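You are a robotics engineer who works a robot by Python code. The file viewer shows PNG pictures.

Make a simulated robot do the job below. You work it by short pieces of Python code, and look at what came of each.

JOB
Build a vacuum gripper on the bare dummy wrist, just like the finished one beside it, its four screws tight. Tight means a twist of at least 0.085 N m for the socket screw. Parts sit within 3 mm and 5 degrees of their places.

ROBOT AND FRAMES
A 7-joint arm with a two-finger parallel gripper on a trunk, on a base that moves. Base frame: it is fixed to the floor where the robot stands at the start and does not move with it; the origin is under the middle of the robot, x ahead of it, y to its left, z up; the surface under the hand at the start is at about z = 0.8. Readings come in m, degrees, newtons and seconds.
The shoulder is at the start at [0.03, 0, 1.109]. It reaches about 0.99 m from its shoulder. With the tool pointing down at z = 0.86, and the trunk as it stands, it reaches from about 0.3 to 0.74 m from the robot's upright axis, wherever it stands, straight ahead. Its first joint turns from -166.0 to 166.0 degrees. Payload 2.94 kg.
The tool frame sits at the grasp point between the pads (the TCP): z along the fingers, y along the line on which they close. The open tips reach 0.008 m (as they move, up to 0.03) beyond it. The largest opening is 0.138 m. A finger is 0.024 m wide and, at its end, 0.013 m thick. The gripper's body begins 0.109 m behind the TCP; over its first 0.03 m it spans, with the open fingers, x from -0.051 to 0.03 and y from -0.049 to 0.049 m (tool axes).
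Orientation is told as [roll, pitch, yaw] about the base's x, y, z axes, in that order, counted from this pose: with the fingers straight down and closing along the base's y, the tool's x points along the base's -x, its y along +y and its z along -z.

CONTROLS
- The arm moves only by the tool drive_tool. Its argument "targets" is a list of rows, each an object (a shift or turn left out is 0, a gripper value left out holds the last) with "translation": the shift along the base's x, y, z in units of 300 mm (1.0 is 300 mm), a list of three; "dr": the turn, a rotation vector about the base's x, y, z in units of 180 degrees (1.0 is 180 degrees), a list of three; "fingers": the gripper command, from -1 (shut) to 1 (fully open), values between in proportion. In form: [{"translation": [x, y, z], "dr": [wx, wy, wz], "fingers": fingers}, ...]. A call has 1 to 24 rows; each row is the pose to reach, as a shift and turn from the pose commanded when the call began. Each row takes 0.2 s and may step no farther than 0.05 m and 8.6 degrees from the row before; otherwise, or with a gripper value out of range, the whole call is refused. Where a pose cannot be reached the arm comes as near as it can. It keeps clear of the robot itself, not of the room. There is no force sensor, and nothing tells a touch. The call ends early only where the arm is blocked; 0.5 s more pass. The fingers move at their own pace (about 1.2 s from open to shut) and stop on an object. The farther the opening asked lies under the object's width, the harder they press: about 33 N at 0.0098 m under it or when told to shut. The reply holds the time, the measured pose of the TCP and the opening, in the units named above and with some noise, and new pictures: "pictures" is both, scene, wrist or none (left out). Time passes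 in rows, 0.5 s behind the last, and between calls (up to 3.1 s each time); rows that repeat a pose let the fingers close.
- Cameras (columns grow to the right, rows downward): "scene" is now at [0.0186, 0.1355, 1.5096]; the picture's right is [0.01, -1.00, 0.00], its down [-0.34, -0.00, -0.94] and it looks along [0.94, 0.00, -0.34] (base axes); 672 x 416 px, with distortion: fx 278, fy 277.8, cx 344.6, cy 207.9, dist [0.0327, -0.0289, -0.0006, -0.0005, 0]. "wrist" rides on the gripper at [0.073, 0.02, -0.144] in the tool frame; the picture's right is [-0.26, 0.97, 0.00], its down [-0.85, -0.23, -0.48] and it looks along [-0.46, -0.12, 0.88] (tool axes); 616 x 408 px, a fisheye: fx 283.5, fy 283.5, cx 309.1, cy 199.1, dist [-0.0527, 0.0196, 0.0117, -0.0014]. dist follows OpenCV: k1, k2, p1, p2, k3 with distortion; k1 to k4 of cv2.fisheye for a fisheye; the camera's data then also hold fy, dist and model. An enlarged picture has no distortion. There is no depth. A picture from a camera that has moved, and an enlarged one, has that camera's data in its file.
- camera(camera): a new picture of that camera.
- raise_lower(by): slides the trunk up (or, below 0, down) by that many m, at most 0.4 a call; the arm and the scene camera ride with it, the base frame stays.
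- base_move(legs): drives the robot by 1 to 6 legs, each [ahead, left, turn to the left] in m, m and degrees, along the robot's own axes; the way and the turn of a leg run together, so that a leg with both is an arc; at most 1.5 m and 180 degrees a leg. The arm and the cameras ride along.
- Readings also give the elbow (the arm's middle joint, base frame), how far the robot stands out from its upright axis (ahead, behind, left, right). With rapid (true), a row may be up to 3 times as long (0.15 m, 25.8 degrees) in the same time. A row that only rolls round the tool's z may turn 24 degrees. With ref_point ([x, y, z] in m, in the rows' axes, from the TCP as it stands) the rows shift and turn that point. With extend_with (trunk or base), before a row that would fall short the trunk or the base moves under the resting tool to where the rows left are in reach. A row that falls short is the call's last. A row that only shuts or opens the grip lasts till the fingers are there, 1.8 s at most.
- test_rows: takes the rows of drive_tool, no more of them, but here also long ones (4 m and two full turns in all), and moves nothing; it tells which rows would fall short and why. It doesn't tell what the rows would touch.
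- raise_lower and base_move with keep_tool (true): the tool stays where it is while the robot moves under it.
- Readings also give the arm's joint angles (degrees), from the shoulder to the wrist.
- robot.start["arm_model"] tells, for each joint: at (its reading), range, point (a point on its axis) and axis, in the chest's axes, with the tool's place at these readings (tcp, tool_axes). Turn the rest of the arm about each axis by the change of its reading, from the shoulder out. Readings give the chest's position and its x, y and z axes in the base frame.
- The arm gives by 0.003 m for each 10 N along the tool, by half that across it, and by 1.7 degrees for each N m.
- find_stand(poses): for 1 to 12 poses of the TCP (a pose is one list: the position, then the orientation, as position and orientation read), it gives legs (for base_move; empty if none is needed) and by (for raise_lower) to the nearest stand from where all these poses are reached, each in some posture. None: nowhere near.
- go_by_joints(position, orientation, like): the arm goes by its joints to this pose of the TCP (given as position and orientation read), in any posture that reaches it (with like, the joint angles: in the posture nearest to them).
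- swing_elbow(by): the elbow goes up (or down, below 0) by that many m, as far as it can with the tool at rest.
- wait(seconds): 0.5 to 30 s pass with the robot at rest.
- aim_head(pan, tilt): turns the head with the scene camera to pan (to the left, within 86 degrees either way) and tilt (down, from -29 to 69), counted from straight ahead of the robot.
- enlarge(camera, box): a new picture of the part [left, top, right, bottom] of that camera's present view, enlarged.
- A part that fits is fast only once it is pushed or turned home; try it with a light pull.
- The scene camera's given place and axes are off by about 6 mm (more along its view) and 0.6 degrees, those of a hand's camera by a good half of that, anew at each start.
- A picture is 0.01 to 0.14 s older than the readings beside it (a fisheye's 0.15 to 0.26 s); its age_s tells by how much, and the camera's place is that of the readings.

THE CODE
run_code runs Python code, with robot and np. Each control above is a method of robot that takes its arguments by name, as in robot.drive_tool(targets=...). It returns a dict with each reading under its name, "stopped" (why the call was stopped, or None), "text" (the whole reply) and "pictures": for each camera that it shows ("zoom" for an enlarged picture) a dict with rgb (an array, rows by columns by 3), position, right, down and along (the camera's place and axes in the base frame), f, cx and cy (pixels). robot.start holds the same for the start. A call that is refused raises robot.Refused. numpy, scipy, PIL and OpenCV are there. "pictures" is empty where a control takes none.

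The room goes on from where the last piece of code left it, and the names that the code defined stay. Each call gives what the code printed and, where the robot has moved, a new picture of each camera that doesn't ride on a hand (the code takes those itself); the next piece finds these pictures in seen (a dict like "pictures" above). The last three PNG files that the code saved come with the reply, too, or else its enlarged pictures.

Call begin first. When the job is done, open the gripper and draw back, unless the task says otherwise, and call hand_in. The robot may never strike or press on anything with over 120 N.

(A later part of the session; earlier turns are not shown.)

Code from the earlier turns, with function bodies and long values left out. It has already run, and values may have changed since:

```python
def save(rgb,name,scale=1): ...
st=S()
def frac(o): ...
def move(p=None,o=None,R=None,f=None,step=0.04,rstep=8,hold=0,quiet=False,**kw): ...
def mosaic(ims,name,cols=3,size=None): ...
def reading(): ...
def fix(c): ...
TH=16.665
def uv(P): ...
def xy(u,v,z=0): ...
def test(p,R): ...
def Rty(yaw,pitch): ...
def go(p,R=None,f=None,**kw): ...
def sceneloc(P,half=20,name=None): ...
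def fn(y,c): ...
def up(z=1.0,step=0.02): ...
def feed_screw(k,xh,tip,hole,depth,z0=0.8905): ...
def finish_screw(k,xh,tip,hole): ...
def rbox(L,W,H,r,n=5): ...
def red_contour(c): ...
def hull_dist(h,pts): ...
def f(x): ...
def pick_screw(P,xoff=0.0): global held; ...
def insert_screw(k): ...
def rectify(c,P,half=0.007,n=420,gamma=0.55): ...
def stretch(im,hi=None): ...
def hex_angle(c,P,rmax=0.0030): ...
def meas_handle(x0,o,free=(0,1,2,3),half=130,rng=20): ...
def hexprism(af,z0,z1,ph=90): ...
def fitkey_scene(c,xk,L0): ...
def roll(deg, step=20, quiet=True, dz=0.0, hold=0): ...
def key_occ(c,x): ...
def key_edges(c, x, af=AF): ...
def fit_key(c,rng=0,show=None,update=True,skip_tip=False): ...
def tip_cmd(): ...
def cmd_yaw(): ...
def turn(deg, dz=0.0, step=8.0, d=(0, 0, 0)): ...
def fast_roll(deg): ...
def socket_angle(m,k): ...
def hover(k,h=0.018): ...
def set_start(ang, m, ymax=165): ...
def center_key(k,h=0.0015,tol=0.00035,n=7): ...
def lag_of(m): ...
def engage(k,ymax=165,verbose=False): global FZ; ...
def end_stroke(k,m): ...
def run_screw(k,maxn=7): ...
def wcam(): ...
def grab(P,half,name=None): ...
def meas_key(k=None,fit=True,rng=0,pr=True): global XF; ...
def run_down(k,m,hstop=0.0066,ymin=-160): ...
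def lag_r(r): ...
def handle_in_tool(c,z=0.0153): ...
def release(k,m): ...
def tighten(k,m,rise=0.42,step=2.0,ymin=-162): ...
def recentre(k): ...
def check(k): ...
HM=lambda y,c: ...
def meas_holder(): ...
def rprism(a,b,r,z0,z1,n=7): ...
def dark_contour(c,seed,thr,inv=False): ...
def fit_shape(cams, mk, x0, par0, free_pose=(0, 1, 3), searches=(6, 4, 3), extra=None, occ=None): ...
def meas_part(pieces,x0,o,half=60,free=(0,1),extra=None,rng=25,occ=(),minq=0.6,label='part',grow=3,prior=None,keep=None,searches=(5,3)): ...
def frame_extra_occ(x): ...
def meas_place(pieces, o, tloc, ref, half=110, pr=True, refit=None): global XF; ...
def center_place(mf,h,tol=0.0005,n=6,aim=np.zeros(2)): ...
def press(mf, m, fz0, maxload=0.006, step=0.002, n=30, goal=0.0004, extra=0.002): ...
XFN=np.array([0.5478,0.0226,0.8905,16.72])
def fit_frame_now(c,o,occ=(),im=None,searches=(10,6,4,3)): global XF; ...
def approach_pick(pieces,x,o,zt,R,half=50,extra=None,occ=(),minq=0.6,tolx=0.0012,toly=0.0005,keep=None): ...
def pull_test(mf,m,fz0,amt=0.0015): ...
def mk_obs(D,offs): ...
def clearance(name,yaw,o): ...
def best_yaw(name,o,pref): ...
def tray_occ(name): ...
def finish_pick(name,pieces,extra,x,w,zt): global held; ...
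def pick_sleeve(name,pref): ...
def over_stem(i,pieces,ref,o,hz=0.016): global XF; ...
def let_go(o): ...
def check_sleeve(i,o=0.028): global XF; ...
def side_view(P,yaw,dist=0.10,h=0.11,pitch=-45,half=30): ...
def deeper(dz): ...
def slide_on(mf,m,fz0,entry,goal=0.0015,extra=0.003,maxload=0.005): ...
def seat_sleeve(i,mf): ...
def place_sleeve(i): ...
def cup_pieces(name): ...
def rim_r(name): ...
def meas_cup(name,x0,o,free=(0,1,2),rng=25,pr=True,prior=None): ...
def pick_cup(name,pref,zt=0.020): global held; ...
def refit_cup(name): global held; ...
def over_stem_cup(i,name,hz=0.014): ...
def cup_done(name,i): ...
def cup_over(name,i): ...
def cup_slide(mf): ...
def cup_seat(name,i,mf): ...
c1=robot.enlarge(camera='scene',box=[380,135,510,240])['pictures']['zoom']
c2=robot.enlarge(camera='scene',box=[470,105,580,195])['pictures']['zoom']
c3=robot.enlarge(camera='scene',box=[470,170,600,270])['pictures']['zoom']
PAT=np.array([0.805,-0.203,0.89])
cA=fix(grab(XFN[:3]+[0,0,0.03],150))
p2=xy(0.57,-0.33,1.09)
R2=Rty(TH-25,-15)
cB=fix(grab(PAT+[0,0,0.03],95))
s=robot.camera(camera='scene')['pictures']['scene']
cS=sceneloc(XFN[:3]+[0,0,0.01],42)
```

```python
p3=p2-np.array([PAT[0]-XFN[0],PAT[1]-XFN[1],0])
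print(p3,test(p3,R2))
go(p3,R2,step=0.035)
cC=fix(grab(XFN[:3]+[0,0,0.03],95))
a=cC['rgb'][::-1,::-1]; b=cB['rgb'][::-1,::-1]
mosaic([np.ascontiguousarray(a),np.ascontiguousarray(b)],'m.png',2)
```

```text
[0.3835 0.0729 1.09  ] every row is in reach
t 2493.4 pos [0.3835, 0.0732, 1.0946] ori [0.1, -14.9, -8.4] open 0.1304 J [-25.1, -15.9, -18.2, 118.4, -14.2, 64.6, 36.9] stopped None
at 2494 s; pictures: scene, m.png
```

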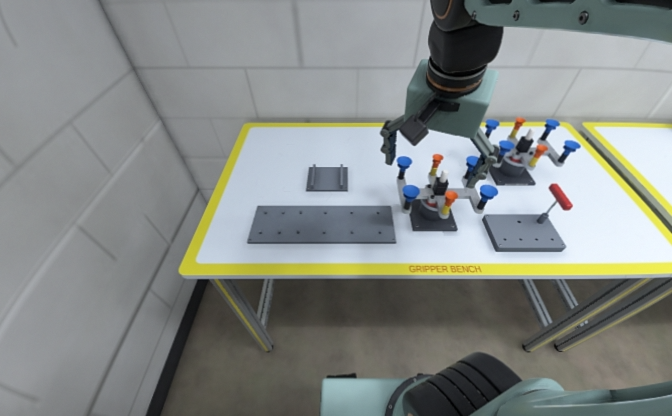

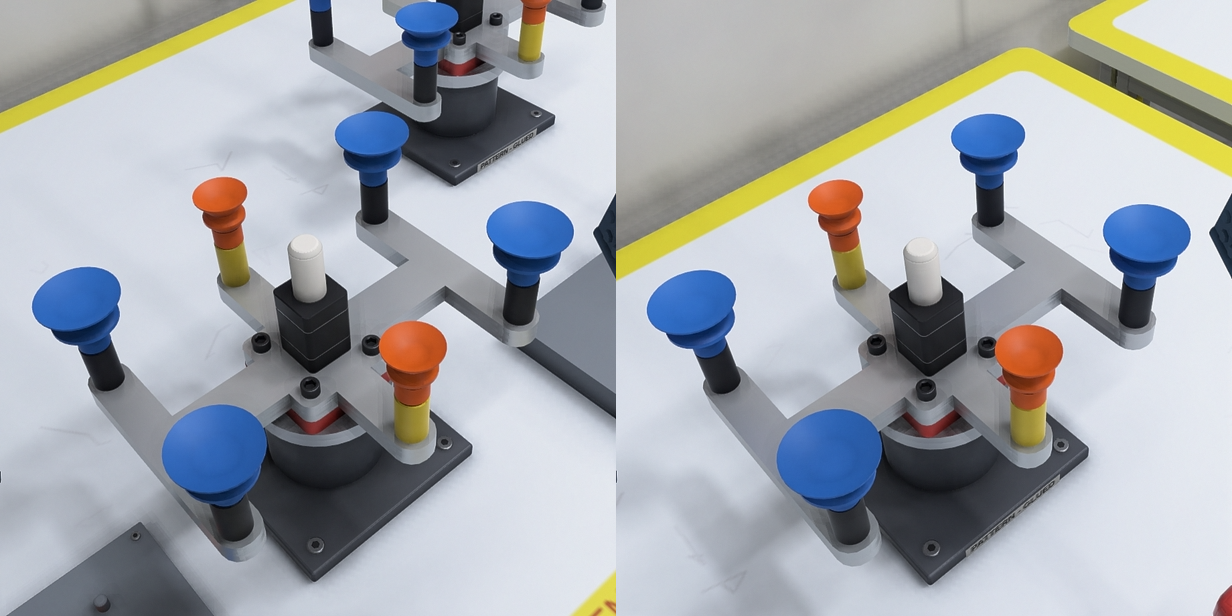

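```python
import cv2
from scipy import ndimage as ndi
def blobs(im):
    h=cv2.cvtColor(np.ascontiguousarray(im),cv2.COLOR_RGB2HSV).astype(int); out=[]
    for nm,mk in (('blue',(h[...,0]>100)&(h[...,0]<118)&(h[...,1]>130)),('orange',(h[...,0]>4)&(h[...,0]<15)&(h[...,1]>130))):
        l,n=ndi.label(ndi.binary_opening(mk,iterations=2))
        for k in range(1,n+1):
            yy,xx=np.nonzero(l==k)
            if len(yy)>1200 and yy.mean()>90: out.append((nm,xx.mean(),yy.mean(),len(yy)))
    return out
A=blobs(a); B=blobs(b); D=[]
for x in A:
    y=min([q for q in B if q[0]==x[0]],key=lambda q:np.hypot(q[1]-x[1],q[2]-x[2])); D.append([y[1]-x[1],y[2]-x[2]]); print(x[0],np.round(x[1:3]),np.round(D[-1],1),x[3],y[3])
d=np.median(D,0); print('shift',d,'mm per px ~%.2f'%(np.linalg.norm(cC['position']-XFN[:3]-[0,0,0.05])/cC['f']*1000))
bs=cv2.warpAffine(np.ascontiguousarray(b),np.float32([[1,0,-d[0]],[0,1,-d[1]]]),(b.shape[1],b.shape[0]))
bl=((a.astype(int)+bs)//2).astype(np.uint8)
ck=robot.enlarge(camera='scene',box=[465,175,595,260])['pictures']['zoom']
move(st.p+[0,0,0.03],f=1.0,hold=2,quiet=True); r=reading(); print(r['position'],r['opening'],r['stopped'])
save(bl,'m.png'); save(ck['rgb'],'s.png')
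```

```text
blue [372. 144.] [-0.4  3.1] 3887 3787
blue [528. 239.] [0.6 3.3] 5217 5260
blue [ 80. 308.] [-1.   3.4] 5631 5680
blue [216. 454.] [-0.8  4.7] 8108 8220
orange [223. 209.] [-0.3  2.6] 2676 2698
orange [412. 359.] [0.2 3.9] 4018 4029
shift [-0.3548  3.3258] mm per px ~0.47
[0.3837, 0.0735, 1.125] 0.1381 None
at 2495 s; pictures: scene, m.png, s.png
```

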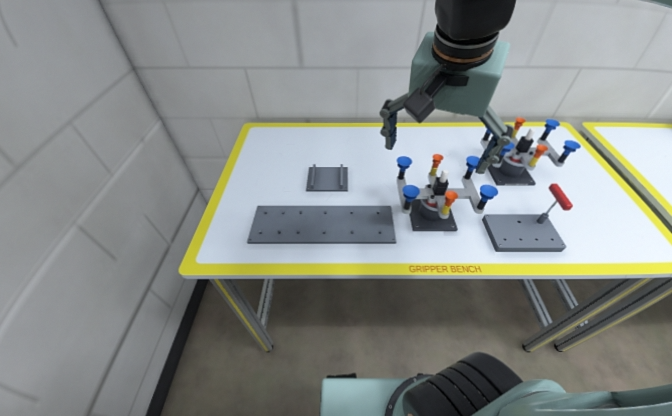

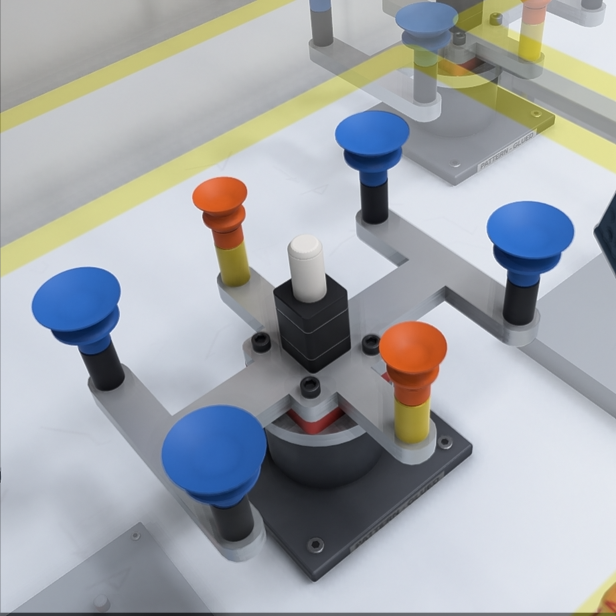

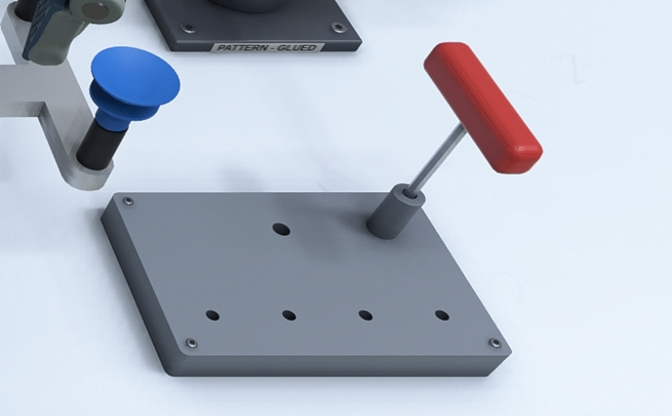

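Request:
hand_in()

```text
Handed in.
```

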